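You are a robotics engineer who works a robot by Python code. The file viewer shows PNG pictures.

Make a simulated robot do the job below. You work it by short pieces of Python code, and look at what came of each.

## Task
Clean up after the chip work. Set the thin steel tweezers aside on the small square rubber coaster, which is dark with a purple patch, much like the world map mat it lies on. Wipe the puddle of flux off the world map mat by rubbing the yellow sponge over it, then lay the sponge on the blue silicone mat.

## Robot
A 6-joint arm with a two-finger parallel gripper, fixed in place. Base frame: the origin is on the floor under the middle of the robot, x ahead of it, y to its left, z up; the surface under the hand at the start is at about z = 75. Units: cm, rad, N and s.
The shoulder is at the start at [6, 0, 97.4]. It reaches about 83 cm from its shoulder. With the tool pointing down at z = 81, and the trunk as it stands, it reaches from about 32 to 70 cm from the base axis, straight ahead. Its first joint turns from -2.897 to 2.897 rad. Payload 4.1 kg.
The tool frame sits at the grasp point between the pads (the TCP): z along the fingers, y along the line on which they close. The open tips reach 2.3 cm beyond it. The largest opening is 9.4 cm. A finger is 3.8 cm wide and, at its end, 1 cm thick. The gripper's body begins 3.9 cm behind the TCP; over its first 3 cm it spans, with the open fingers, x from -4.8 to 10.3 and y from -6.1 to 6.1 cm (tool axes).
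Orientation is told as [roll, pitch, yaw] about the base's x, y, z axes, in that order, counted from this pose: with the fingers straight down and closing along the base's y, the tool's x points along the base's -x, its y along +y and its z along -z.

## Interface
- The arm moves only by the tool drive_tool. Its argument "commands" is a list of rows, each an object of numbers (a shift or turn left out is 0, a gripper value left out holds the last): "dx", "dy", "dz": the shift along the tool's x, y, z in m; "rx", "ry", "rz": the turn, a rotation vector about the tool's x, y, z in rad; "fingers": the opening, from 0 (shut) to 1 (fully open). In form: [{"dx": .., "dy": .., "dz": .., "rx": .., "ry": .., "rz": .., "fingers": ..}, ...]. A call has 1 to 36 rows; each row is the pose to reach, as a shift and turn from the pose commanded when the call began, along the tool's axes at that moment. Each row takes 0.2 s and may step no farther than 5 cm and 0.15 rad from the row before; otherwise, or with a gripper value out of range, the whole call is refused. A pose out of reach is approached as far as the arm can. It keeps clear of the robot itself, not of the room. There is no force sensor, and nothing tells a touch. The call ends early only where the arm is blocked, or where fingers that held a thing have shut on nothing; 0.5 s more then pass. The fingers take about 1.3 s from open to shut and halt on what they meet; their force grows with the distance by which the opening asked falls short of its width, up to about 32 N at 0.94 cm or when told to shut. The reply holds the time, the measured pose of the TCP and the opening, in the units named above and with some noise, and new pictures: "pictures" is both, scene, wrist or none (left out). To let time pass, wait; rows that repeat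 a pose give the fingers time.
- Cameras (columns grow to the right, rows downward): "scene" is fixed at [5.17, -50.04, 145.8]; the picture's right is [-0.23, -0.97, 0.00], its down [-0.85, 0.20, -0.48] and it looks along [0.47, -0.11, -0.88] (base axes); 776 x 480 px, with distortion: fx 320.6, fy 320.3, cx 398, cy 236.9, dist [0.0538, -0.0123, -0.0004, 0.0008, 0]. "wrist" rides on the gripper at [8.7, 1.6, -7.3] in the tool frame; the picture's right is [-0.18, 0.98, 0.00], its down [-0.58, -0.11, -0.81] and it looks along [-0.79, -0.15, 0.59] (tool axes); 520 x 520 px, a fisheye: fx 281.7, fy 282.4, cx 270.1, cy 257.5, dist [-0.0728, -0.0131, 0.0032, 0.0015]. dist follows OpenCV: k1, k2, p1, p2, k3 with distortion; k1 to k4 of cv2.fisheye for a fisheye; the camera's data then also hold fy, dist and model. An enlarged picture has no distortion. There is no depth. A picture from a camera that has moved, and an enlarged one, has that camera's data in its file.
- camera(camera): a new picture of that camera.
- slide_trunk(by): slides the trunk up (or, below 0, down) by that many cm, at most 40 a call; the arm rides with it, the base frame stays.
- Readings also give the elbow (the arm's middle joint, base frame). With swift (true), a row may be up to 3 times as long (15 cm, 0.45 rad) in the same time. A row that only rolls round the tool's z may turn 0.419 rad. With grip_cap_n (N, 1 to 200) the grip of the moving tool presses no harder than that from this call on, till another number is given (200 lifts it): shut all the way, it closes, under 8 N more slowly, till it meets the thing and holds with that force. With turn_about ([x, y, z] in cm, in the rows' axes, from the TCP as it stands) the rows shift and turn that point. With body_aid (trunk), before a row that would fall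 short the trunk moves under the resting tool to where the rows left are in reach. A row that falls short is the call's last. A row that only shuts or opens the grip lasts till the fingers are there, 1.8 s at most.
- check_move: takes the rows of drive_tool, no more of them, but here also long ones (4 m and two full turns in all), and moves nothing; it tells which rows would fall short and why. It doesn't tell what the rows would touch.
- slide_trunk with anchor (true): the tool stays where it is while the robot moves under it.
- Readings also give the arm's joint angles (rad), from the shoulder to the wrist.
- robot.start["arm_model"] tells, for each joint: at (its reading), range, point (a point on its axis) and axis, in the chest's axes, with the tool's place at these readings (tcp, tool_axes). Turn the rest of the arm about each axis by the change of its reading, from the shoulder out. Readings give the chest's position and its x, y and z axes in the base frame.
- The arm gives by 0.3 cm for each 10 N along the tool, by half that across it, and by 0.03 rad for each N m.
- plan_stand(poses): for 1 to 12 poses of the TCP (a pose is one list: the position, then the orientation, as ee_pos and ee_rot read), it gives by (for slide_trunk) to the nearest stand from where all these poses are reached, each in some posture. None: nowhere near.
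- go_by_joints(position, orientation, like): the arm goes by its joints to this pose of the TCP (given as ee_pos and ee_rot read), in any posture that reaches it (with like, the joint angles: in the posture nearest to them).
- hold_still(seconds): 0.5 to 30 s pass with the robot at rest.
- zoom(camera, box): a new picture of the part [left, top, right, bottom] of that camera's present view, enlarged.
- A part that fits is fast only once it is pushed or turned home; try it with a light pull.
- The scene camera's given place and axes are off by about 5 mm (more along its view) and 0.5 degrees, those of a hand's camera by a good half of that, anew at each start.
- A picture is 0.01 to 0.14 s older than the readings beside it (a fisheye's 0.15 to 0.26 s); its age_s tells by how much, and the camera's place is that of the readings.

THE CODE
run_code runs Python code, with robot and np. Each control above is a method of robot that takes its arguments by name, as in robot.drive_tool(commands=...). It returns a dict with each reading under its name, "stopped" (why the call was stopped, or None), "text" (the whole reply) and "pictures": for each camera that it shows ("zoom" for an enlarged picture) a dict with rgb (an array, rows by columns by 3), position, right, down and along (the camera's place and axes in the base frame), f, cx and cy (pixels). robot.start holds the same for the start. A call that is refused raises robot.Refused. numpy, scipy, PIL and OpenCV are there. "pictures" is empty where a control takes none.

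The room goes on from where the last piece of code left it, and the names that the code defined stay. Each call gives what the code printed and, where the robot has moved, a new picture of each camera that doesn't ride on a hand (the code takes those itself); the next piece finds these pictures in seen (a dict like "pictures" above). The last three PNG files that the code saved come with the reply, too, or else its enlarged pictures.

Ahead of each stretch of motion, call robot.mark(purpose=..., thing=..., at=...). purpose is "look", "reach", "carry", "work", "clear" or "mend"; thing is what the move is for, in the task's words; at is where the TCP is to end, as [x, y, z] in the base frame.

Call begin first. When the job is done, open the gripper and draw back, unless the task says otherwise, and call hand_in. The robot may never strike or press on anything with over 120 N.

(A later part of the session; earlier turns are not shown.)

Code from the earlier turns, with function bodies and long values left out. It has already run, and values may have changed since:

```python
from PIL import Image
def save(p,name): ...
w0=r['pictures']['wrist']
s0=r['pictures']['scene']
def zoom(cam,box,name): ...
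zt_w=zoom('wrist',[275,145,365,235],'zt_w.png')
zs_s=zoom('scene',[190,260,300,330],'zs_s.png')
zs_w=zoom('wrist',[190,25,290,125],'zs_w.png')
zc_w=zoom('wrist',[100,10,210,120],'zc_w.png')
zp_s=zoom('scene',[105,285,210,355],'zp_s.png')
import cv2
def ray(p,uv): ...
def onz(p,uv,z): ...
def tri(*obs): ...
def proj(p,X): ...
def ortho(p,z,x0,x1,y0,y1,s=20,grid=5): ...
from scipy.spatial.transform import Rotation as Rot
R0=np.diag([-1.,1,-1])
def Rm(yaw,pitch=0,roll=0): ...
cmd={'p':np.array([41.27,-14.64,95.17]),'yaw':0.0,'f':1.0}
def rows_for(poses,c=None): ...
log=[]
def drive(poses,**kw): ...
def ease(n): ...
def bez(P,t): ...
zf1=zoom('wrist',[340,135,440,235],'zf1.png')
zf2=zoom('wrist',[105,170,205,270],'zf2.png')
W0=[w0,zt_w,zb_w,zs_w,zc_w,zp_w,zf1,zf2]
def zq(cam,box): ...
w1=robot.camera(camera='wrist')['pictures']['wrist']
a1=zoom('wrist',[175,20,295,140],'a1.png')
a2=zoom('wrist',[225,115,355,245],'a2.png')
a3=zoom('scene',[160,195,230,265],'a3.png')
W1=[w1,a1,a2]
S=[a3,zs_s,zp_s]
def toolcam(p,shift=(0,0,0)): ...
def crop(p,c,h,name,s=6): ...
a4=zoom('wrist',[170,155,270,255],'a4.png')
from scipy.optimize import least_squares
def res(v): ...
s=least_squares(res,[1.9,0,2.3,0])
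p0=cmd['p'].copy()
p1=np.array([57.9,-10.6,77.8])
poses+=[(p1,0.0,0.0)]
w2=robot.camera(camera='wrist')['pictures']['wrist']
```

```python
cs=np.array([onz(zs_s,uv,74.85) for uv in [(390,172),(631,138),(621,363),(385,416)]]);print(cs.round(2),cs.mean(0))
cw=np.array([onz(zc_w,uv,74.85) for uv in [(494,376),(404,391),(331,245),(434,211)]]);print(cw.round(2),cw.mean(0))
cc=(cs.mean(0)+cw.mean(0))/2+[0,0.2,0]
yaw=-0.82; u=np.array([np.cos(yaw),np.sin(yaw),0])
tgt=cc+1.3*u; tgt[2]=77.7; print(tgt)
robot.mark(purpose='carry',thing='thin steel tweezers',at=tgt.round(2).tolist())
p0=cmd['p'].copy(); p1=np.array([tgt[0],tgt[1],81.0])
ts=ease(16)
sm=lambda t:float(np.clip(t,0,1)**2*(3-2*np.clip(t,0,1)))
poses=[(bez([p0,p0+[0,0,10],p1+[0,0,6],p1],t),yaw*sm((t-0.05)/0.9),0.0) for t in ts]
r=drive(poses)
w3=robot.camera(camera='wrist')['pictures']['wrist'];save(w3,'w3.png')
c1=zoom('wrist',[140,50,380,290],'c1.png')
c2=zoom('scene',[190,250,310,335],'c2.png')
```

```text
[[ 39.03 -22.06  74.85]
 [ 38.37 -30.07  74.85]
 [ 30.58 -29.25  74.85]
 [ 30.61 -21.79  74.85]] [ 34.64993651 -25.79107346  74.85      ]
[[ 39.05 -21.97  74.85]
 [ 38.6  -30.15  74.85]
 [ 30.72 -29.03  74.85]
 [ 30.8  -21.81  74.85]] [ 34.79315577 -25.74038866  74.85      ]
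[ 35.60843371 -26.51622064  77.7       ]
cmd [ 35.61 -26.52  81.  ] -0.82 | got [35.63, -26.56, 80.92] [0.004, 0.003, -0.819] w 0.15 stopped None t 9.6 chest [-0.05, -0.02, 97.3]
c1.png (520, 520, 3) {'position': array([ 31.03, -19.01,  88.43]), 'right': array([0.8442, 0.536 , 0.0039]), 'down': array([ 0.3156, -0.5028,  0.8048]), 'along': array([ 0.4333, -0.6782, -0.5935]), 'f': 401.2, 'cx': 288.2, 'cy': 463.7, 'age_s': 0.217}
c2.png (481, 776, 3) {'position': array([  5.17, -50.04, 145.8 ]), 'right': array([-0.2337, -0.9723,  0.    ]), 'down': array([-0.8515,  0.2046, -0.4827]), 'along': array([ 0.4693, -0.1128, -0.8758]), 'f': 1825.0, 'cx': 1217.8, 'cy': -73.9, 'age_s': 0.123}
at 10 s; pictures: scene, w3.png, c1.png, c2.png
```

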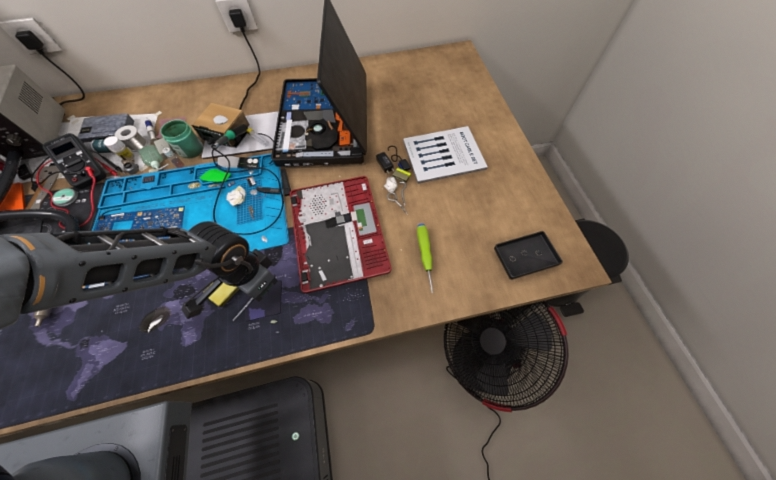

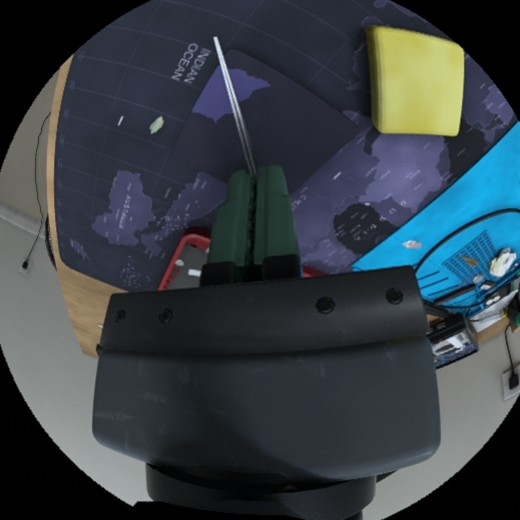

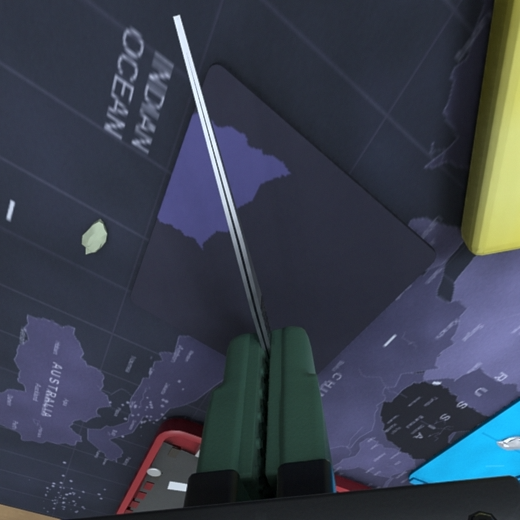

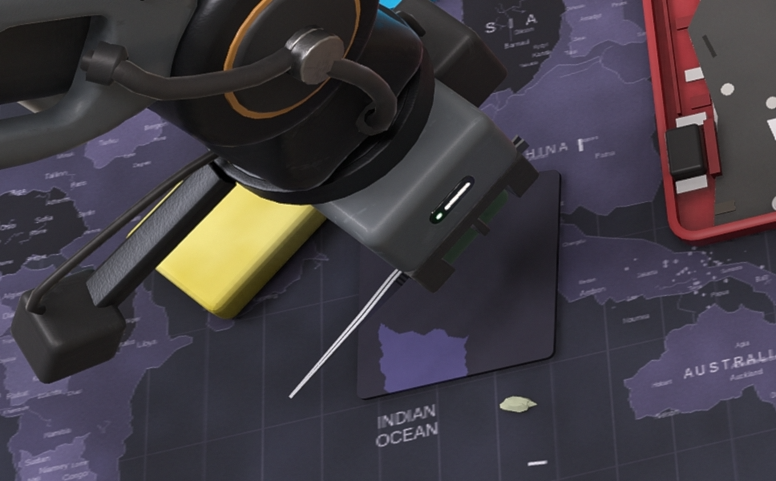

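```python
W3=[w3,c1]
for b in ([150,30,280,160],[260,80,390,210],[340,15,475,150],[90,100,220,230],[330,130,460,260]): W3.append(zq('wrist',b))
save(W3[2],'d1.png');save(W3[3],'d2.png');save(W3[4],'d3.png')
print('tip',tri((c1,(177,16)),(c2,(291,397))))
print('patch tip',tri((c1,(290,173)),(zs_s,(414,325))),tri((c1,(290,173)),(zs_w,(34,125))))
print('patch tip2',tri((c1,(201,247)),(zs_s,(519,339))))
print('speck',tri((c1,(390,341)),(zs_s,(497,122))),tri((c1,(390,341)),(zs_w,(72,412))))
print('cross',tri((c1,(386,118)),(zs_s,(342,300))),tri((c1,(386,118)),(zs_w,(142,177))))
```

```text
tip (array([ 30.  , -20.8 ,  78.36]), [0.0, 0.0])
patch tip (array([ 33.49, -22.67,  74.65]), [0.02, 0.02]) (array([ 33.62, -22.88,  74.14]), [0.1, 0.1])
patch tip2 (array([ 32.15, -26.01,  74.72]), [0.06, 0.06])
speck (array([ 40.24, -25.5 ,  74.42]), [0.0, 0.0]) (array([ 40.42, -25.7 ,  74.16]), [0.07, 0.07])
cross (array([ 35.05, -20.26,  74.37]), [0.0, 0.0]) (array([ 35.14, -20.34,  74.25]), [0.09, 0.09])
at 10 s; pictures: d1.png, d2.png, d3.png
```

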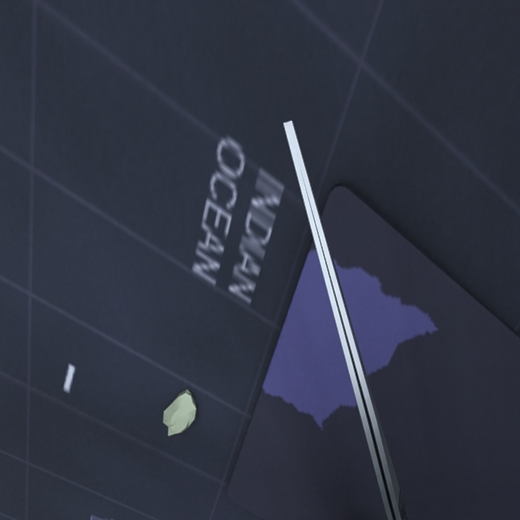

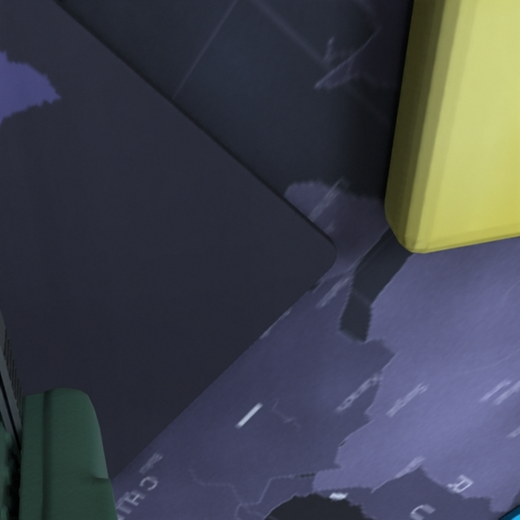

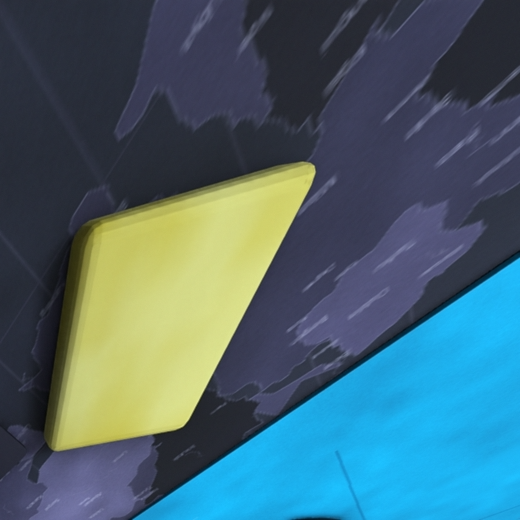

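```python
def mosaic(views,z,box,s=25):
    x0,x1,y0,y1=box
    xs=x1-(np.arange(int((x1-x0)*s))+.5)/s; ys=y1-(np.arange(int((y1-y0)*s))+.5)/s
    X,Y=np.meshgrid(xs,ys,indexing='ij'); P=np.stack([X,Y,np.full_like(X,z)],-1)
    best=np.zeros(X.shape);out=np.zeros(X.shape+(3,),np.uint8)
    for p in views:
        uv=proj(p,P).astype(np.float32);h,w=p['rgb'].shape[:2]
        ok=(uv[...,0]>1)&(uv[...,0]<w-2)&(uv[...,1]>1)&(uv[...,1]<h-2)&((P-p['position'])@p['along']>0)
        a=np.gradient(uv,axis=0);b=np.gradient(uv,axis=1);J=np.abs(a[...,0]*b[...,1]-a[...,1]*b[...,0])*ok
        im=cv2.remap(np.ascontiguousarray(p['rgb']),uv[...,0],uv[...,1],cv2.INTER_LINEAR)
        m=J>best;out[m]=im[m];best[m]=J[m]
    return out,P,best
def hp(im):
    g=cv2.cvtColor(im,cv2.COLOR_RGB2GRAY).astype(np.float32);return cv2.GaussianBlur(g,(0,0),1.2)-cv2.GaussianBlur(g,(0,0),8)
def matches(Vs,z,box,okfun,s=25,h=22,sr=22,thr=.8):
    A,P,ba=mosaic(S,z,box,s);B,_,bb=mosaic(Vs,z,box,s);ga,gb=hp(A),hp(B)
    pts=cv2.goodFeaturesToTrack(ga,1500,0.0005,18,blockSize=11)[:,0].astype(int);out=[]
    for c,r in pts:
        if min(c,r)<h+sr or r>=A.shape[0]-h-sr or c>=A.shape[1]-h-sr or not okfun(P[r,c]):continue
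        if bb[r-h:r+h,c-h:c+h].min()<.1 or ba[r-h:r+h,c-h:c+h].min()<=0: continue
        m=cv2.matchTemplate(gb[r-h-sr:r+h+sr+1,c-h-sr:c+h+sr+1],ga[r-h:r+h+1,c-h:c+h+1],cv2.TM_CCOEFF_NORMED)
        _,v,_,(j,i)=cv2.minMaxLoc(m)
        if v<thr or i in(0,2*sr) or j in (0,2*sr):continue
        di=.5*(m[i-1,j]-m[i+1,j])/(m[i-1,j]-2*v+m[i+1,j]);dj=.5*(m[i,j-1]-m[i,j+1])/(m[i,j-1]-2*v+m[i,j+1])
        out.append((P[r,c],P[r,c]-np.array([i+di-sr,j+dj-sr,0])/s))
    return np.array(out)
def onmap(P):
    x,y=P[:2]
    return 24<x<45.5 and -33<y<10 and abs(x-39.2)+abs(y+17.2)>6.5 and not(29.3<x<40.2 and -31.3<y<-20.7)
onpcb=lambda P:48<P[0]<63 and -6<P[1]<8
onblue=lambda P:49<P[0]<66 and -26<P[1]<-12.5 and (P[1]>-14.5 and (P[0]<53 or P[0]>63.5) or (55.5<P[0]<58 and -22<P[1]<-19.5))
data=[]
for name,V,z,box,f in (('map',W0,74.4,(22,48,-36,12),onmap),('map',W3,74.4,(22,48,-36,12),onmap),('pcb',W0,75.2,(45,66,-9,11),onpcb),('pcb',W1,75.2,(45,66,-9,11),onpcb),('pcb',[w2],75.2,(45,66,-9,11),onpcb)):
    m=matches(V,z,box,f);print(name,len(m));data.append((name,V[0],m))
def man(name,ps,us,pw,uw): data.append((name,pw,np.array([[onz(ps,us,75),onz(pw,uw,75)]])))
man('blue',a3,(493,342),a1,(166,316));man('blue',a3,(484,63),a2,(115,462));man('blue',a3,(493,342),zt_w,(88,146));man('blue',a3,(493,342),W3[4],(337,451))
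man('coaster',zs_s,(414,325),c1,(290,173));man('coaster',zs_s,(519,339),c1,(201,247));man('coaster',zs_s,(414,325),zs_w,(34,125))
man('tip0',a3,(415,395),a1,(239.5,164.5));man('tip1',c2,(291,397),c1,(177,16))
Cw=lambda p:np.stack([p['right'],p['down'],p['along']],1)
Ct=Cw(toolcam(w0)); ct=toolcam(w0)['position']
def solve():
    names=sorted({d[0] for d in data}); keys=sorted({tuple(d[1]['position']) for d in data})
    def fix(p,v,P):
        R=Cw(p)@Ct.T; k=keys.index(tuple(p['position'])) if tuple(p['position']) in keys else None
        e=v[12+len(names)+6*k:][:6] if k is not None else np.zeros(6)
        return p['position']+R@v[6:9]+e[:3], Rot.from_rotvec(R@v[9:12]+e[3:]).apply(P-p['position'])
    def f(v):
        out=[]
        for n,p,m in data:
            if len(m)==0: continue
            z=v[12+names.index(n)]
            o=s0['position']+v[:3];d=Rot.from_rotvec(v[3:6]).apply(m[:,0]-s0['position']);A=o+d*((z-o[2])/d[:,2:])
            o,d=fix(p,v,m[:,1]);B=o+d*((z-o[2])/d[:,2:])
            out.append(((A-B)[:,:2]/.04).ravel())
        tipm=ct+v[6:9]+Rot.from_rotvec(v[9:12]).apply(np.array([0,-.225,2.6])-ct)
        out+=[(tipm-[0,0,2.3])/[.06,.03,.1],v[:3]/.5,v[3:6]/.009,v[6:9]/.3,v[9:12]/.005,(v[12+len(names):].reshape(-1,6)/[.04,.04,.04,.002,.002,.002]).ravel()]
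        return np.concatenate(out)
    v0=np.r_[np.zeros(12),np.full(len(names),75.),np.zeros(6*len(keys))]
    s=least_squares(f,v0,loss='soft_l1',x_scale='jac');v=s.x
    print('scene',v[:6].round(4),'wrist',v[6:12].round(4),dict(zip(names,v[12:].round(2))),'med',np.median(abs(s.fun)))
    return v,fix
V,fixw=solve()
def sz(p,uv,z):
    o,d=ray(p,uv);o=o+V[:3];d=Rot.from_rotvec(V[3:6]).apply(d);return o+d*(z-o[2])/d[2]
def wz(p,uv,z):
    o,d=ray(p,uv);o,d=fixw(p,V,o+d);return o+d*(z-o[2])/d[2]
```

```text
map 187
map 57
pcb 91
pcb 113
pcb 54
scene [ 0.8009  0.1098 -0.1088  0.0048  0.0064  0.0012] wrist [ 3.800e-03  2.333e-01 -2.805e-01 -3.000e-04 -2.000e-04  1.600e-03] {'blue': np.float64(75.22), 'coaster': np.float64(75.18), 'map': np.float64(74.95), 'pcb': np.float64(75.65), 'tip0': np.float64(75.57), 'tip1': np.float64(78.82)} med 0.12209610513629343
at 10 s; pictures: none, as the robot has not moved
```

```python
cs=np.array([sz(zs_s,uv,75.18) for uv in [(390,172),(631,138),(621,363),(385,416)]]);print(cs.round(2),cs.mean(0))
cc=cs.mean(0); tgt=cc+1.5*u; tgt[2]=77.72
robot.mark(purpose='carry',thing='thin steel tweezers',at=tgt.round(2).tolist())
p0=cmd['p'].copy()
poses=[(bez([p0,tgt+[0,0,1.3],tgt],t),yaw,0.0) for t in ease(5)]
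r=drive(poses)
if not r['stopped']:
    robot.mark(purpose='clear',thing='thin steel tweezers',at=tgt.round(2).tolist())
    r=drive([(tgt,yaw,0.33)])
w4=robot.camera(camera='wrist')['pictures']['wrist'];save(w4,'w4.png')
e1=zoom('wrist',[150,25,350,225],'e1.png')
for z in (76.3,76.45):
    sp=np.array([sz(zs_s,uv,z) for uv in [(243,82),(103,224),(212,310),(352,161)]]);print(sp.round(2),sp.mean(0))
    sp=np.array([wz(zs_w,uv,z) for uv in [(300,470),(403,303),(252,156),(167,371)]]);print(sp.round(2),sp.mean(0))
```

```text
[[ 39.1  -21.77  75.18]
 [ 38.43 -29.73  75.18]
 [ 30.73 -28.92  75.18]
 [ 30.76 -21.49  75.18]] [ 34.75549238 -25.47927332  75.18      ]
cmd [ 35.78 -26.58  77.72] -0.82 | got [35.73, -26.52, 77.8] [0.004, 0.001, -0.819] w 0.15 stopped None t 10.9 chest [-0.06, -0.01, 97.3]
cmd [ 35.78 -26.58  77.72] -0.82 | got [35.73, -26.51, 77.8] [0.004, -0.001, -0.82] w 3.15 stopped None t 11.8 chest [-0.05, -0.02, 97.3]
e1.png (520, 520, 3) {'position': array([ 30.94, -18.99,  85.27]), 'right': array([0.8438, 0.5366, 0.0042]), 'down': array([ 0.3153, -0.5021,  0.8053]), 'along': array([ 0.4342, -0.6782, -0.5928]), 'f': 399.5, 'cx': 317.9, 'cy': 566.0, 'age_s': 0.244}
[[ 43.01 -17.43  76.3 ]
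 [ 38.94 -13.05  76.3 ]
 [ 35.14 -16.59  76.3 ]
 [ 39.26 -21.    76.3 ]] [ 39.08812153 -17.01888214  76.3       ]
[[ 43.11 -17.46  76.3 ]
 [ 39.04 -13.    76.3 ]
 [ 35.16 -16.55  76.3 ]
 [ 39.34 -20.94  76.3 ]] [ 39.16117925 -16.98866503  76.3       ]
[[ 42.93 -17.5   76.45]
 [ 38.87 -13.13  76.45]
 [ 35.07 -16.66  76.45]
 [ 39.19 -21.06  76.45]] [ 39.01653349 -17.09002521  76.45      ]
[[ 43.05 -17.43  76.45]
 [ 39.   -13.    76.45]
 [ 35.14 -16.53  76.45]
 [ 39.3  -20.89  76.45]] [ 39.12379934 -16.96427928  76.45      ]
at 12 s; pictures: scene, w4.png, e1.png
```

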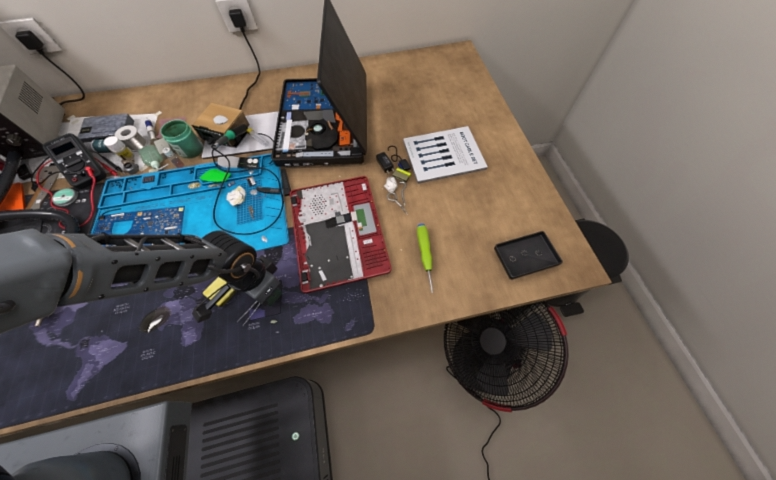

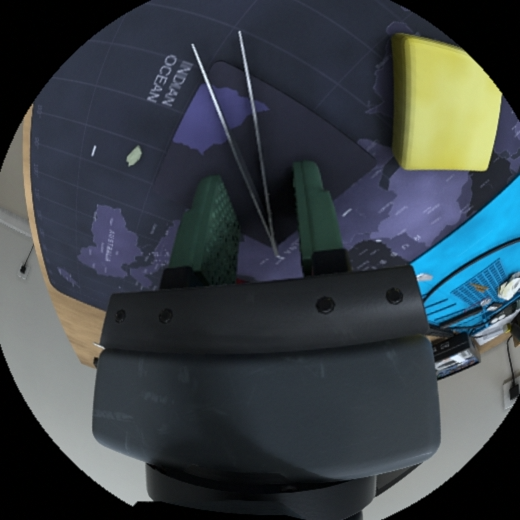

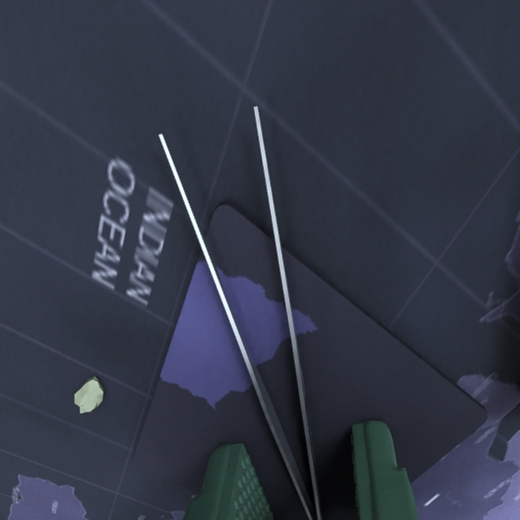

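```python
sg=np.array([39.13,-17.0,77.68])
robot.mark(purpose='reach',thing='yellow sponge',at=sg.tolist())
p0=cmd['p'].copy()
ts=ease(13); fo=7.2/9.4
poses=[(bez([p0,p0+[0,0,5],p0+[0,0,5],sg+[0,0,5.5],sg+[0,0,5.5],sg],t),yaw,0.33+(fo-0.33)*float(np.clip((i-1)/4,0,1))) for i,t in enumerate(ts)]
for p in poses: print(p[0].round(2),round(p[2]*9.4,1))
r=drive(poses)
w5=robot.camera(camera='wrist')['pictures']['wrist'];save(w5,'w5.png')
f1=zoom('wrist',[120,50,420,300],'f1.png')
```

```text
[ 35.78 -26.58  78.13] 3.1
[ 35.79 -26.55  79.12] 3.1
[ 35.85 -26.38  80.31] 4.1
[ 36.05 -25.81  81.36] 5.2
[ 36.47 -24.61  82.12] 6.2
[ 37.1  -22.81  82.54] 7.2
[ 37.81 -20.76  82.62] 7.2
[ 38.44 -18.96  82.32] 7.2
[ 38.86 -17.76  81.61] 7.2
[ 39.06 -17.19  80.51] 7.2
[ 39.12 -17.02  79.22] 7.2
[ 39.13 -17.    78.13] 7.2
[ 39.13 -17.    77.68] 7.2
cmd [ 39.13 -17.    77.68] -0.82 | got [39.24, -17.01, 77.56] [0.0, -0.001, -0.821] w 7.25 stopped None t 14.9 chest [-0.04, -0.02, 97.3]
f1.png (520, 520, 3) {'position': array([34.44, -9.43, 85.06]), 'right': array([0.8455, 0.534 , 0.0024]), 'down': array([ 0.3138, -0.5006,  0.8068]), 'along': array([ 0.4321, -0.6814, -0.5908]), 'f': 294.0, 'cx': 260.1, 'cy': 413.8, 'age_s': 0.22}
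at 15 s; pictures: scene, w5.png, f1.png
```

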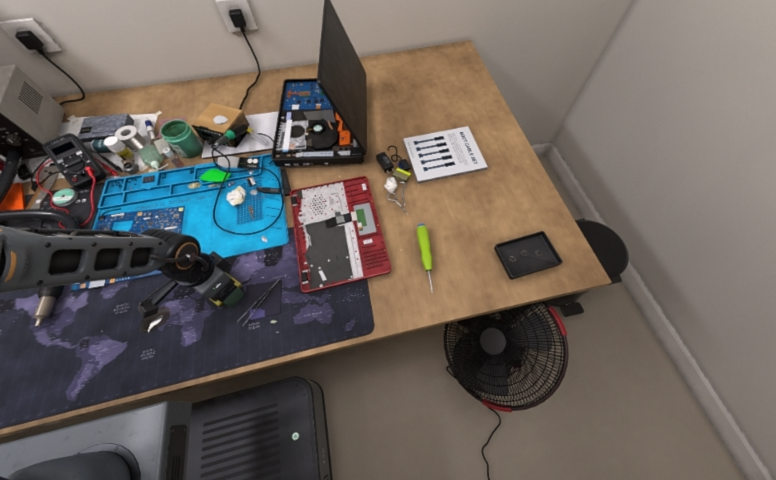

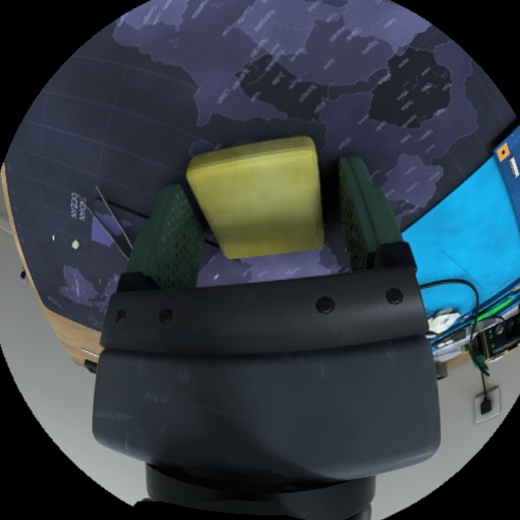

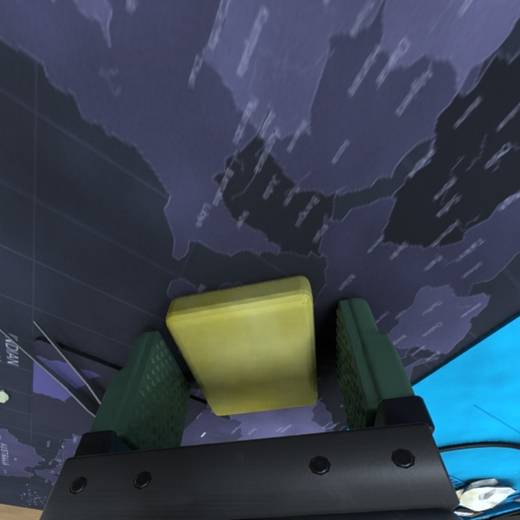

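```python
sg2=sg+[0,0,0.1]
robot.mark(purpose='reach',thing='yellow sponge',at=sg2.tolist())
r=drive([(sg2,yaw,0.0),(sg2,yaw,0.0)],grip_cap_n=22)
w6=robot.camera(camera='wrist')['pictures']['wrist'];save(w6,'w6.png')
g1=zoom('wrist',[160,100,370,290],'g1.png')
pud=np.array([sz(zp_s,uv,74.95) for uv in [(268,290),(280,316),(330,323),(390,297),(440,258),(471,200),(465,163),(430,146),(380,157),(320,197),(282,245)]]);print(pud.round(2))
print(cv2.fitEllipse(pud[:,:2].astype(np.float32)))
```

```text
cmd [ 39.13 -17.    77.78] -0.82 | got [39.28, -16.98, 77.75] [0.002, -0.002, -0.821] w 1.62 stopped None t 18.0 chest [-0.05, -0.02, 97.29]
g1.png (520, 520, 3) {'position': array([34.41, -9.42, 85.15]), 'right': array([0.8446, 0.5353, 0.0012]), 'down': array([ 0.3151, -0.4991,  0.8071]), 'along': array([ 0.4327, -0.6814, -0.5903]), 'f': 558.0, 'cx': 274.6, 'cy': 421.3, 'age_s': 0.215}
[[ 3.477e+01 -6.000e-02  7.495e+01]
 [ 3.383e+01 -5.300e-01  7.495e+01]
 [ 3.323e+01 -2.080e+00  7.495e+01]
 [ 3.364e+01 -3.830e+00  7.495e+01]
 [ 3.456e+01 -5.240e+00  7.495e+01]
 [ 3.627e+01 -6.030e+00  7.495e+01]
 [ 3.759e+01 -5.740e+00  7.495e+01]
 [ 3.844e+01 -4.580e+00  7.495e+01]
 [ 3.844e+01 -3.040e+00  7.495e+01]
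 [ 3.751e+01 -1.300e+00  7.495e+01]
 [ 3.616e+01 -3.100e-01  7.495e+01]]
((35.86725616455078, -3.0532538890838623), (4.748660564422607, 6.456418514251709), 32.44432067871094)
at 18 s; pictures: scene, w6.png, g1.png
```

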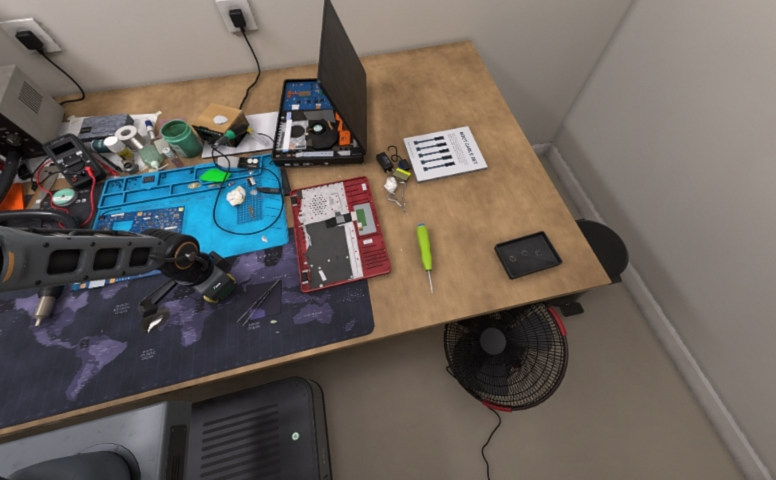

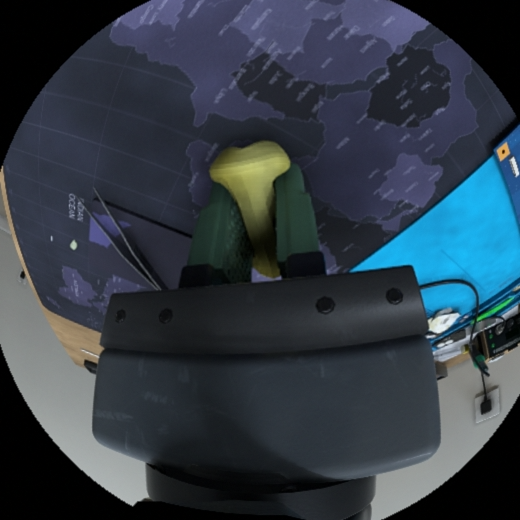

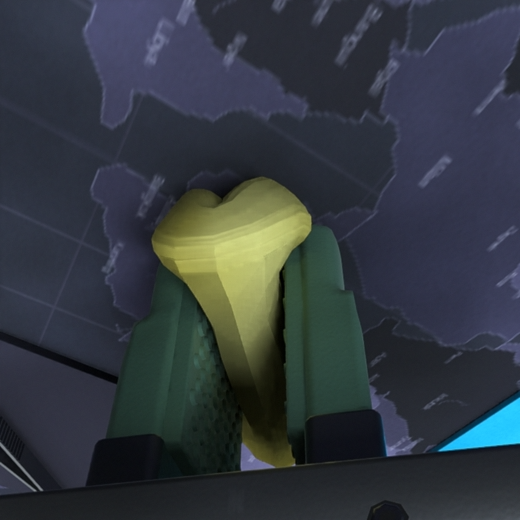

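```python
robot.mark(purpose='mend',thing='yellow sponge',at=sg2.tolist())
fg=3.7/9.4
r=drive([(sg2,yaw,fg)])
w7=robot.camera(camera='wrist')['pictures']['wrist'];save(w7,'w7.png')
g2=zoom('wrist',[160,100,370,290],'g2.png')
g3=zoom('scene',[190,260,300,330],'g3.png')
```

```text
cmd [ 39.13 -17.    77.78] -0.82 | got [39.28, -16.98, 77.74] [0.002, -0.002, -0.821] w 3.77 stopped None t 19.2 chest [-0.05, -0.02, 97.3]
g2.png (520, 520, 3) {'position': array([34.41, -9.42, 85.14]), 'right': array([0.8446, 0.5353, 0.0012]), 'down': array([ 0.3151, -0.4991,  0.8072]), 'along': array([ 0.4327, -0.6814, -0.5903]), 'f': 558.0, 'cx': 274.6, 'cy': 421.3, 'age_s': 0.213}
g3.png (481, 776, 3) {'position': array([  5.17, -50.04, 145.8 ]), 'right': array([-0.2337, -0.9723,  0.    ]), 'down': array([-0.8515,  0.2046, -0.4827]), 'along': array([ 0.4693, -0.1128, -0.8758]), 'f': 2212.1, 'cx': 1427.7, 'cy': -157.0, 'age_s': 0.119}
at 19 s; pictures: scene, w7.png, g2.png, g3.png
```

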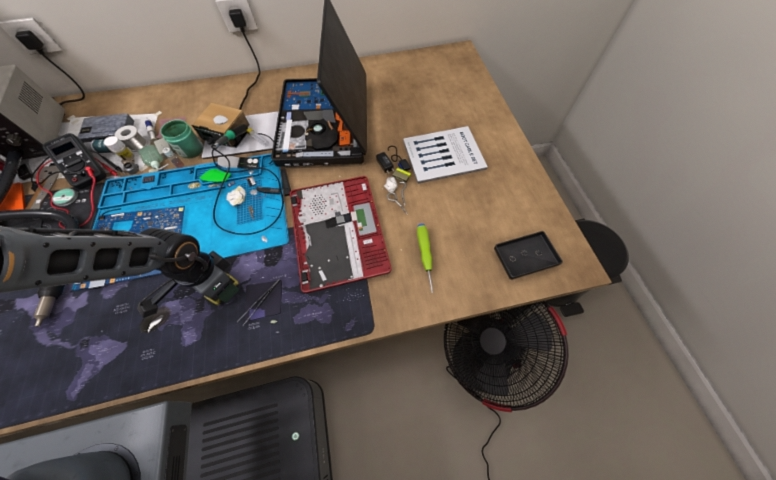

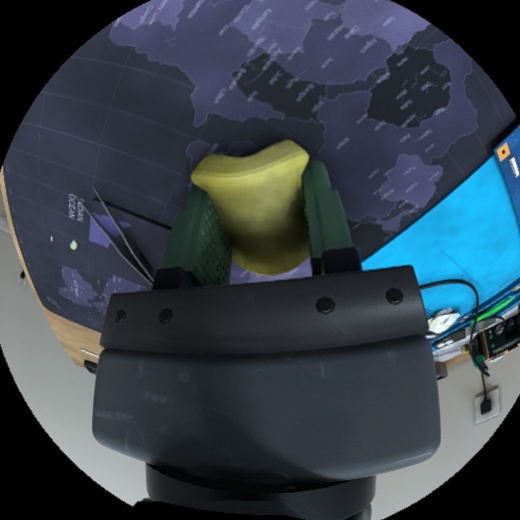

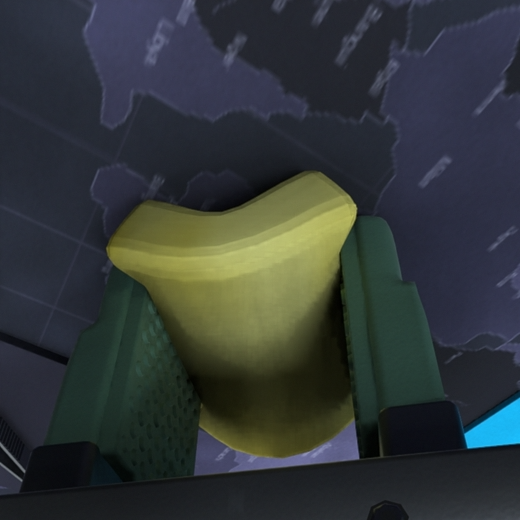

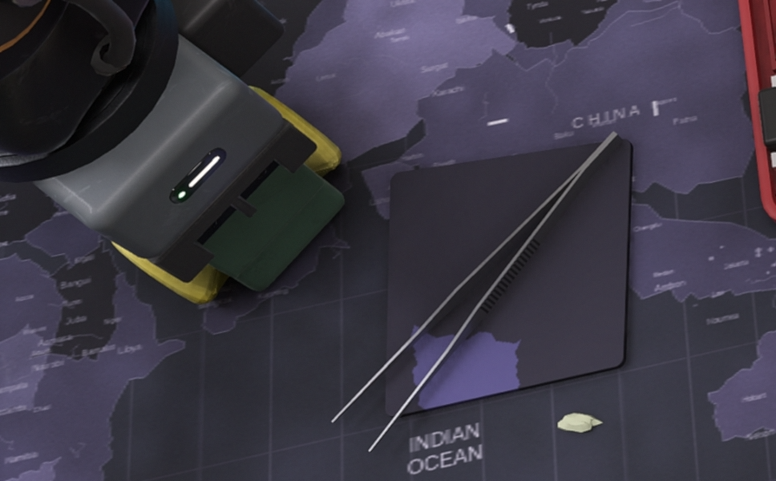

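```python
def wray(p,uv):
    o,d=ray(p,uv);return fixw(p,V,o+d)
def onplane(p,uv,P,n):
    o,d=wray(p,uv);return o+d*((P-o)@n)/(d@n)
vy=np.array([-np.sin(yaw),np.cos(yaw),0]); tcp=np.array([39.27,-16.99,77.7])
def loc(X): return np.round([(X-tcp)@u,(X-tcp)@vy,X[2]],2)
Pn=sg-3.0*u
for uv in [(300,276),(178,298),(308,296),(168,318)]: print('before',uv,loc(onplane(f1,uv,Pn,u)))
for uv in [(318,171),(148,200),(222,211),(352,208),(112,245),(225,258)]: print('now',uv,loc(onplane(g2,uv,Pn,u)))
print('fingertip',loc(onplane(g2,(368,215),tcp-1.76*u,u)))
def sray(p,uv):
    o,d=ray(p,uv);return o+V[:3],Rot.from_rotvec(V[3:6]).apply(d)
for uv in [(205,303),(187,292)]:
    o,d=sray(g3,uv);print('scene',loc(o+d*((Pn-o)@u)/(d@u)))
g4=zoom('scene',[195,265,250,310],'g4.png')
g5=zoom('wrist',[180,120,330,220],'g5.png')
```

```text
before (300, 276) [-3.09  2.24 75.17]
before (178, 298) [-3.09 -2.4  75.15]
before (308, 296) [-3.09  2.4  76.47]
before (168, 318) [-3.09 -2.57 76.34]
now (318, 171) [-3.09  1.6  75.4 ]
now (148, 200) [-3.09 -1.79 75.34]
now (222, 211) [-3.09 -0.23 76.16]
now (352, 208) [-3.09  2.13 76.75]
now (112, 245) [-3.09 -2.31 76.65]
now (225, 258) [-3.09 -0.1  77.57]
fingertip [-1.76  2.5  75.09]
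scene [-3.09 -2.28 76.14]
scene [-3.09 -2.23 77.24]
g4.png (481, 776, 3) {'position': array([  5.17, -50.04, 145.8 ]), 'right': array([-0.2337, -0.9723,  0.    ]), 'down': array([-0.8515,  0.2046, -0.4827]), 'along': array([ 0.4693, -0.1128, -0.8758]), 'f': 3452.0, 'cx': 2248.9, 'cy': -297.9, 'age_s': 0.119}
g5.png (520, 520, 3) {'position': array([34.41, -9.42, 85.14]), 'right': array([0.8446, 0.5353, 0.0012]), 'down': array([ 0.3151, -0.4991,  0.8072]), 'along': array([ 0.4327, -0.6814, -0.5903]), 'f': 843.1, 'cx': 315.8, 'cy': 556.7, 'age_s': 0.213}
at 19 s; pictures: g4.png, g5.png
```

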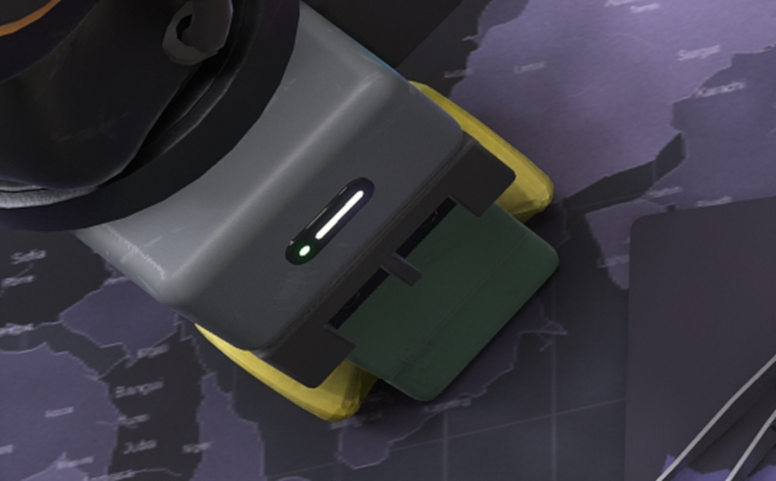

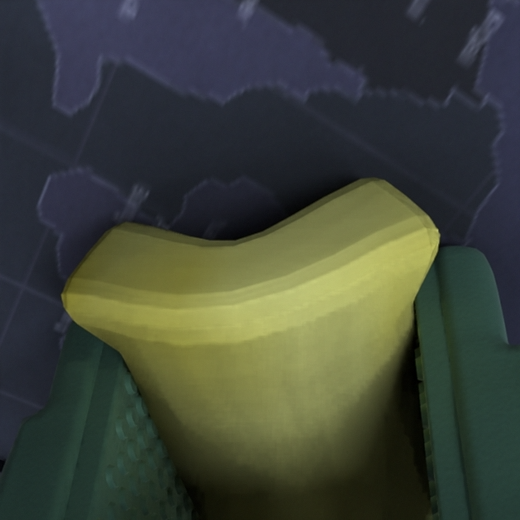

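```python
robot.mark(purpose='mend',thing='yellow sponge',at=sg2.tolist())
fg=4.55/9.4
r=drive([(sg2,yaw,fg)])
g6=zoom('wrist',[160,100,370,290],'g6.png')
g7=zoom('scene',[195,265,250,310],'g7.png')
```

```text
cmd [ 39.13 -17.    77.78] -0.82 | got [39.28, -16.98, 77.72] [0.002, -0.002, -0.821] w 4.64 stopped None t 20.6 chest [-0.05, -0.02, 97.3]
g6.png (520, 520, 3) {'position': array([34.41, -9.42, 85.13]), 'right': array([0.8446, 0.5353, 0.0012]), 'down': array([ 0.3151, -0.499 ,  0.8072]), 'along': array([ 0.4326, -0.6814, -0.5903]), 'f': 558.0, 'cx': 274.6, 'cy': 421.3, 'age_s': 0.243}
g7.png (481, 776, 3) {'position': array([  5.17, -50.04, 145.8 ]), 'right': array([-0.2337, -0.9723,  0.    ]), 'down': array([-0.8515,  0.2046, -0.4827]), 'along': array([ 0.4693, -0.1128, -0.8758]), 'f': 3452.0, 'cx': 2248.9, 'cy': -297.9, 'age_s': 0.116}
at 21 s; pictures: scene, g6.png, g7.png
```

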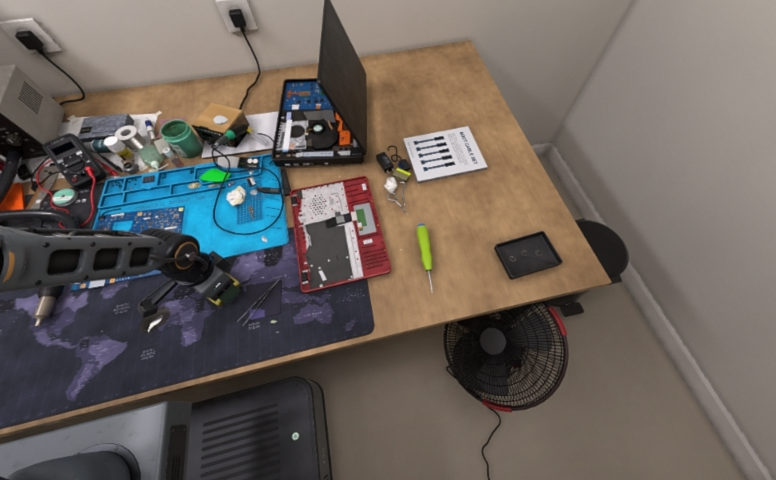

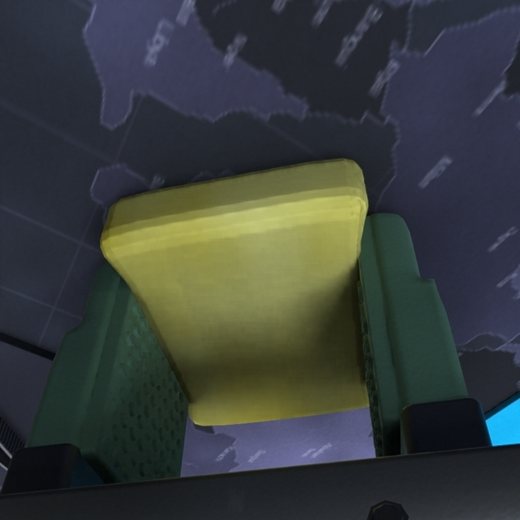

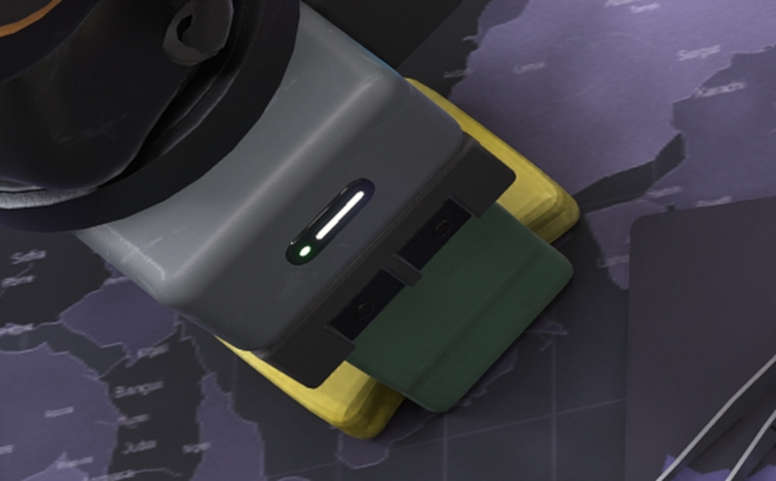

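```python
for uv in [(348,159),(120,199),(235,175),(362,200),(105,245),(235,224)]: print('now',uv,loc(onplane(g6,uv,Pn,u)))
st=np.array([35.9,-8.6,77.85])
print(robot.check_move(commands=rows_for([(st,0,None),((35.1,2.5,77.5),0,None),((35.1,-3,77.5),0,None),((36.7,-8,77.5),0,None)]))['text'])
robot.mark(purpose='carry',thing='yellow sponge',at=st.tolist())
p0=cmd['p'].copy()
poses=[(bez([p0,p0+[0,0,3.2],st+[0,0,3.0],st],t),yaw*(1-float(np.clip((t-0.04)/0.9,0,1))),None) for t in ease(11)]
r=drive(poses)
w8=robot.camera(camera='wrist')['pictures']['wrist'];save(w8,'w8.png')
h1=zoom('wrist',[160,100,370,290],'h1.png')
h2=zoom('scene',[115,280,220,350],'h2.png')
```

```text
now (348, 159) [-3.09  2.18 75.16]
now (120, 199) [-3.09 -2.42 75.11]
now (235, 175) [-3.09e+00 -3.00e-02  7.50e+01]
now (362, 200) [-3.09  2.31 76.55]
now (105, 245) [-3.09 -2.46 76.6 ]
now (235, 224) [-3.090e+00  4.000e-02  7.663e+01]
every row is in reach
cmd [35.9  -8.6  77.85] -0.0 | got [35.73, -8.57, 77.72] [0.0, 0.001, 0.0] w 4.64 stopped None t 23.1 chest [-0.06, -0.01, 97.3]
h1.png (520, 520, 3) {'position': array([27.07, -6.88, 85.21]), 'right': array([ 0.1855,  0.9827, -0.0018]), 'down': array([ 0.5813, -0.1083,  0.8064]), 'along': array([ 0.7923, -0.1506, -0.5913]), 'f': 558.0, 'cx': 274.6, 'cy': 421.3, 'age_s': 0.217}
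h2.png (481, 776, 3) {'position': array([  5.17, -50.04, 145.8 ]), 'right': array([-0.2337, -0.9723,  0.    ]), 'down': array([-0.8515,  0.2046, -0.4827]), 'along': array([ 0.4693, -0.1128, -0.8758]), 'f': 2227.4, 'cx': 1947.9, 'cy': -291.1, 'age_s': 0.123}
at 23 s; pictures: scene, w8.png, h1.png, h2.png
```

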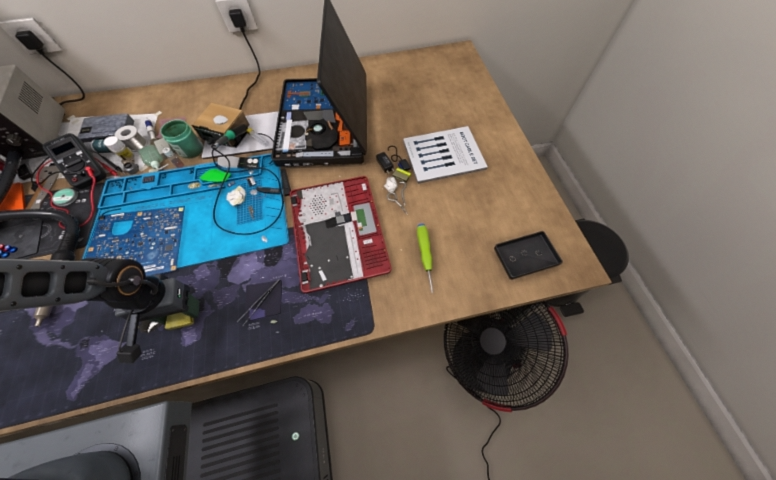

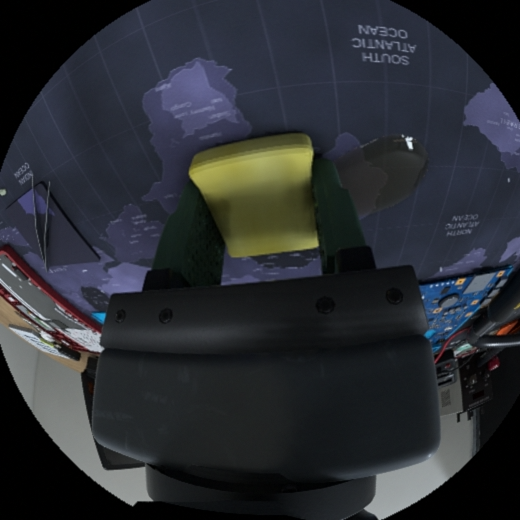

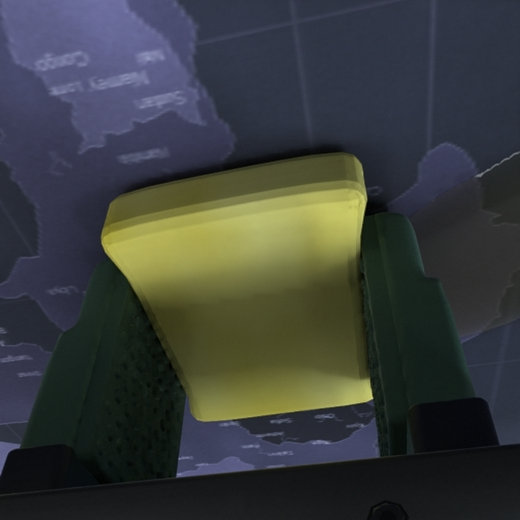

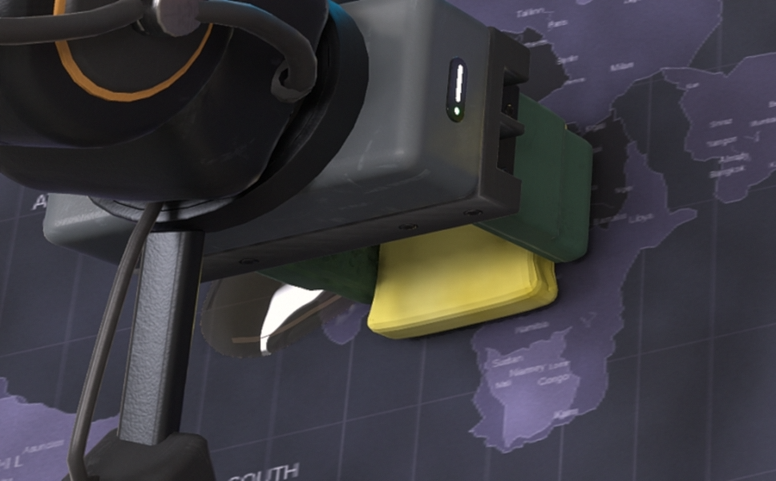

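```python
zw=77.55
pts=[st,np.array([35.9,2.0,zw]),np.array([36.5,-8.0,zw]),np.array([35.6,3.0,zw])]
robot.mark(purpose='work',thing='puddle of flux',at=pts[-1].tolist())
poses=[]
for k,(a,b) in enumerate(zip(pts,pts[1:])):
    n=10
    for i in range(1,n+1):
        t=(1-np.cos(np.pi*i/n))/2; p=a+(b-a)*t; p[2]=zw
        poses.append((p,0.0,None))
r=drive(poses)
w9=robot.camera(camera='wrist')['pictures']['wrist'];save(w9,'w9.png')
i1=zoom('wrist',[70,90,340,290],'i1.png')
i2=zoom('scene',[105,285,210,355],'i2.png')
```

```text
cmd [35.6   3.   77.55] 0.0 | got [35.59, 2.9, 77.6] [-0.002, 0.001, -0.002] w 4.64 stopped None t 29.4 chest [-0.05, -0.01, 97.29]
i1.png (520, 520, 3) {'position': array([26.9 ,  4.66, 84.97]), 'right': array([ 0.1864,  0.9825, -0.0022]), 'down': array([ 0.5826, -0.1088,  0.8054]), 'along': array([ 0.7911, -0.1514, -0.5928]), 'f': 341.6, 'cx': 416.2, 'cy': 408.1, 'age_s': 0.235}
i2.png (481, 776, 3) {'position': array([  5.17, -50.04, 145.8 ]), 'right': array([-0.2337, -0.9723,  0.    ]), 'down': array([-0.8515,  0.2046, -0.4827]), 'along': array([ 0.4693, -0.1128, -0.8758]), 'f': 2230.0, 'cx': 2015.0, 'cy': -324.6, 'age_s': 0.074}
at 29 s; pictures: scene, w9.png, i1.png, i2.png
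```

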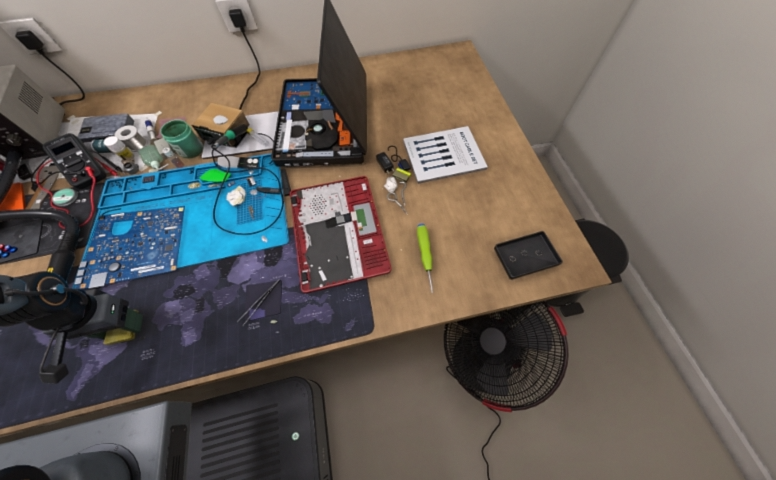

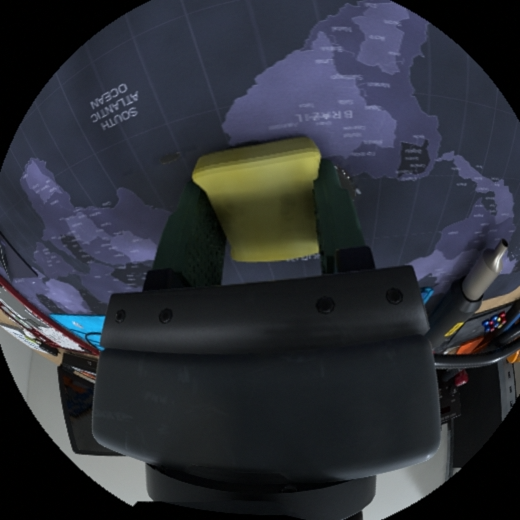

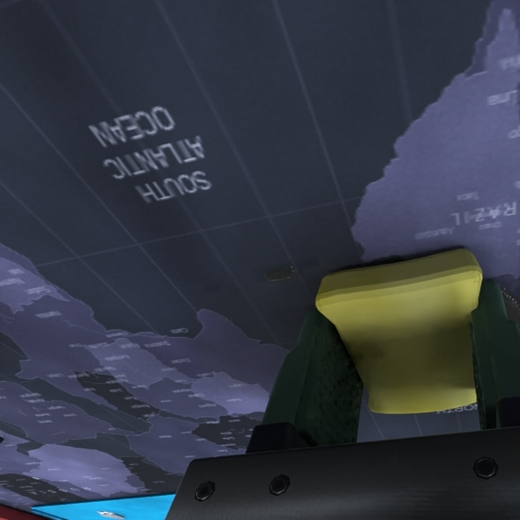

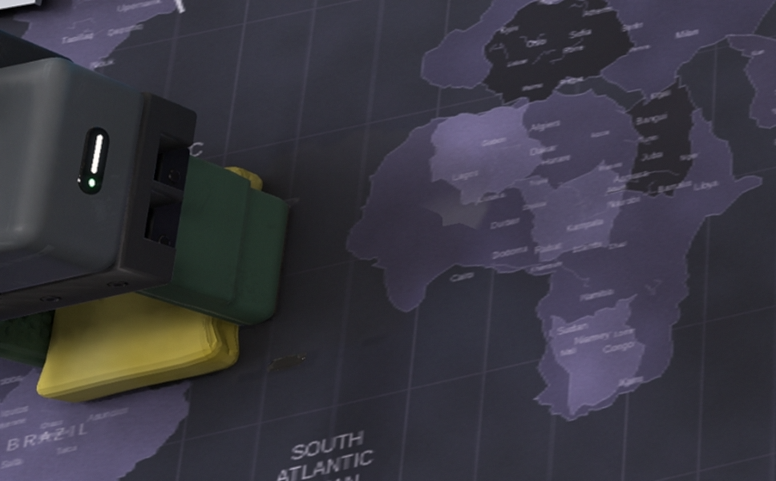

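```python
j1=zoom('wrist',[300,130,410,240],'j1.png')
S9=[i2]+[zq('scene',b) for b in ([135,295,205,340],[125,315,195,360],[150,275,220,320])]
W9=[w9,i1,j1]+[zq('wrist',b) for b in ([110,120,210,220],[60,170,180,290],[210,230,340,300])]
box=(27,45,-14,12)
A,_,_=mosaic(S,74.4,box,30);B,_,_=mosaic(S9,74.4,box,30);C,_,_=mosaic(W9,74.65,box,30)
def br(im,g=1.8): return np.clip(im.astype(float)*g,0,255).astype(np.uint8)
def gridon(im,box,s,step=2):
    im=im.copy();x0,x1,y0,y1=box
    for x in range(int(np.ceil(x0/step)*step),int(x1),step): r=int((x1-x)*s);cv2.line(im,(0,r),(8,r),(255,255,0),1);cv2.putText(im,str(x),(10,r+4),0,.4,(255,255,0),1)
    for y in range(int(np.ceil(y0/step)*step),int(y1),step): c=int((y1-y)*s);cv2.line(im,(c,0),(c,8),(255,255,0),1);cv2.putText(im,str(y),(c-6,20),0,.4,(255,255,0),1)
    return im
Image.fromarray(np.vstack([gridon(br(A),box,30),gridon(br(B),box,30)])).save('j2.png');Image.fromarray(gridon(br(C),box,30)).save('j3.png')
```

```text
j1.png (520, 520, 3) {'position': array([26.9 ,  4.66, 84.97]), 'right': array([ 0.1864,  0.9825, -0.0022]), 'down': array([ 0.5826, -0.1088,  0.8054]), 'along': array([ 0.7911, -0.1514, -0.5928]), 'f': 1012.5, 'cx': -108.3, 'cy': 576.9, 'age_s': 0.235}
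at 29 s; pictures: j1.png, j2.png, j3.png
```

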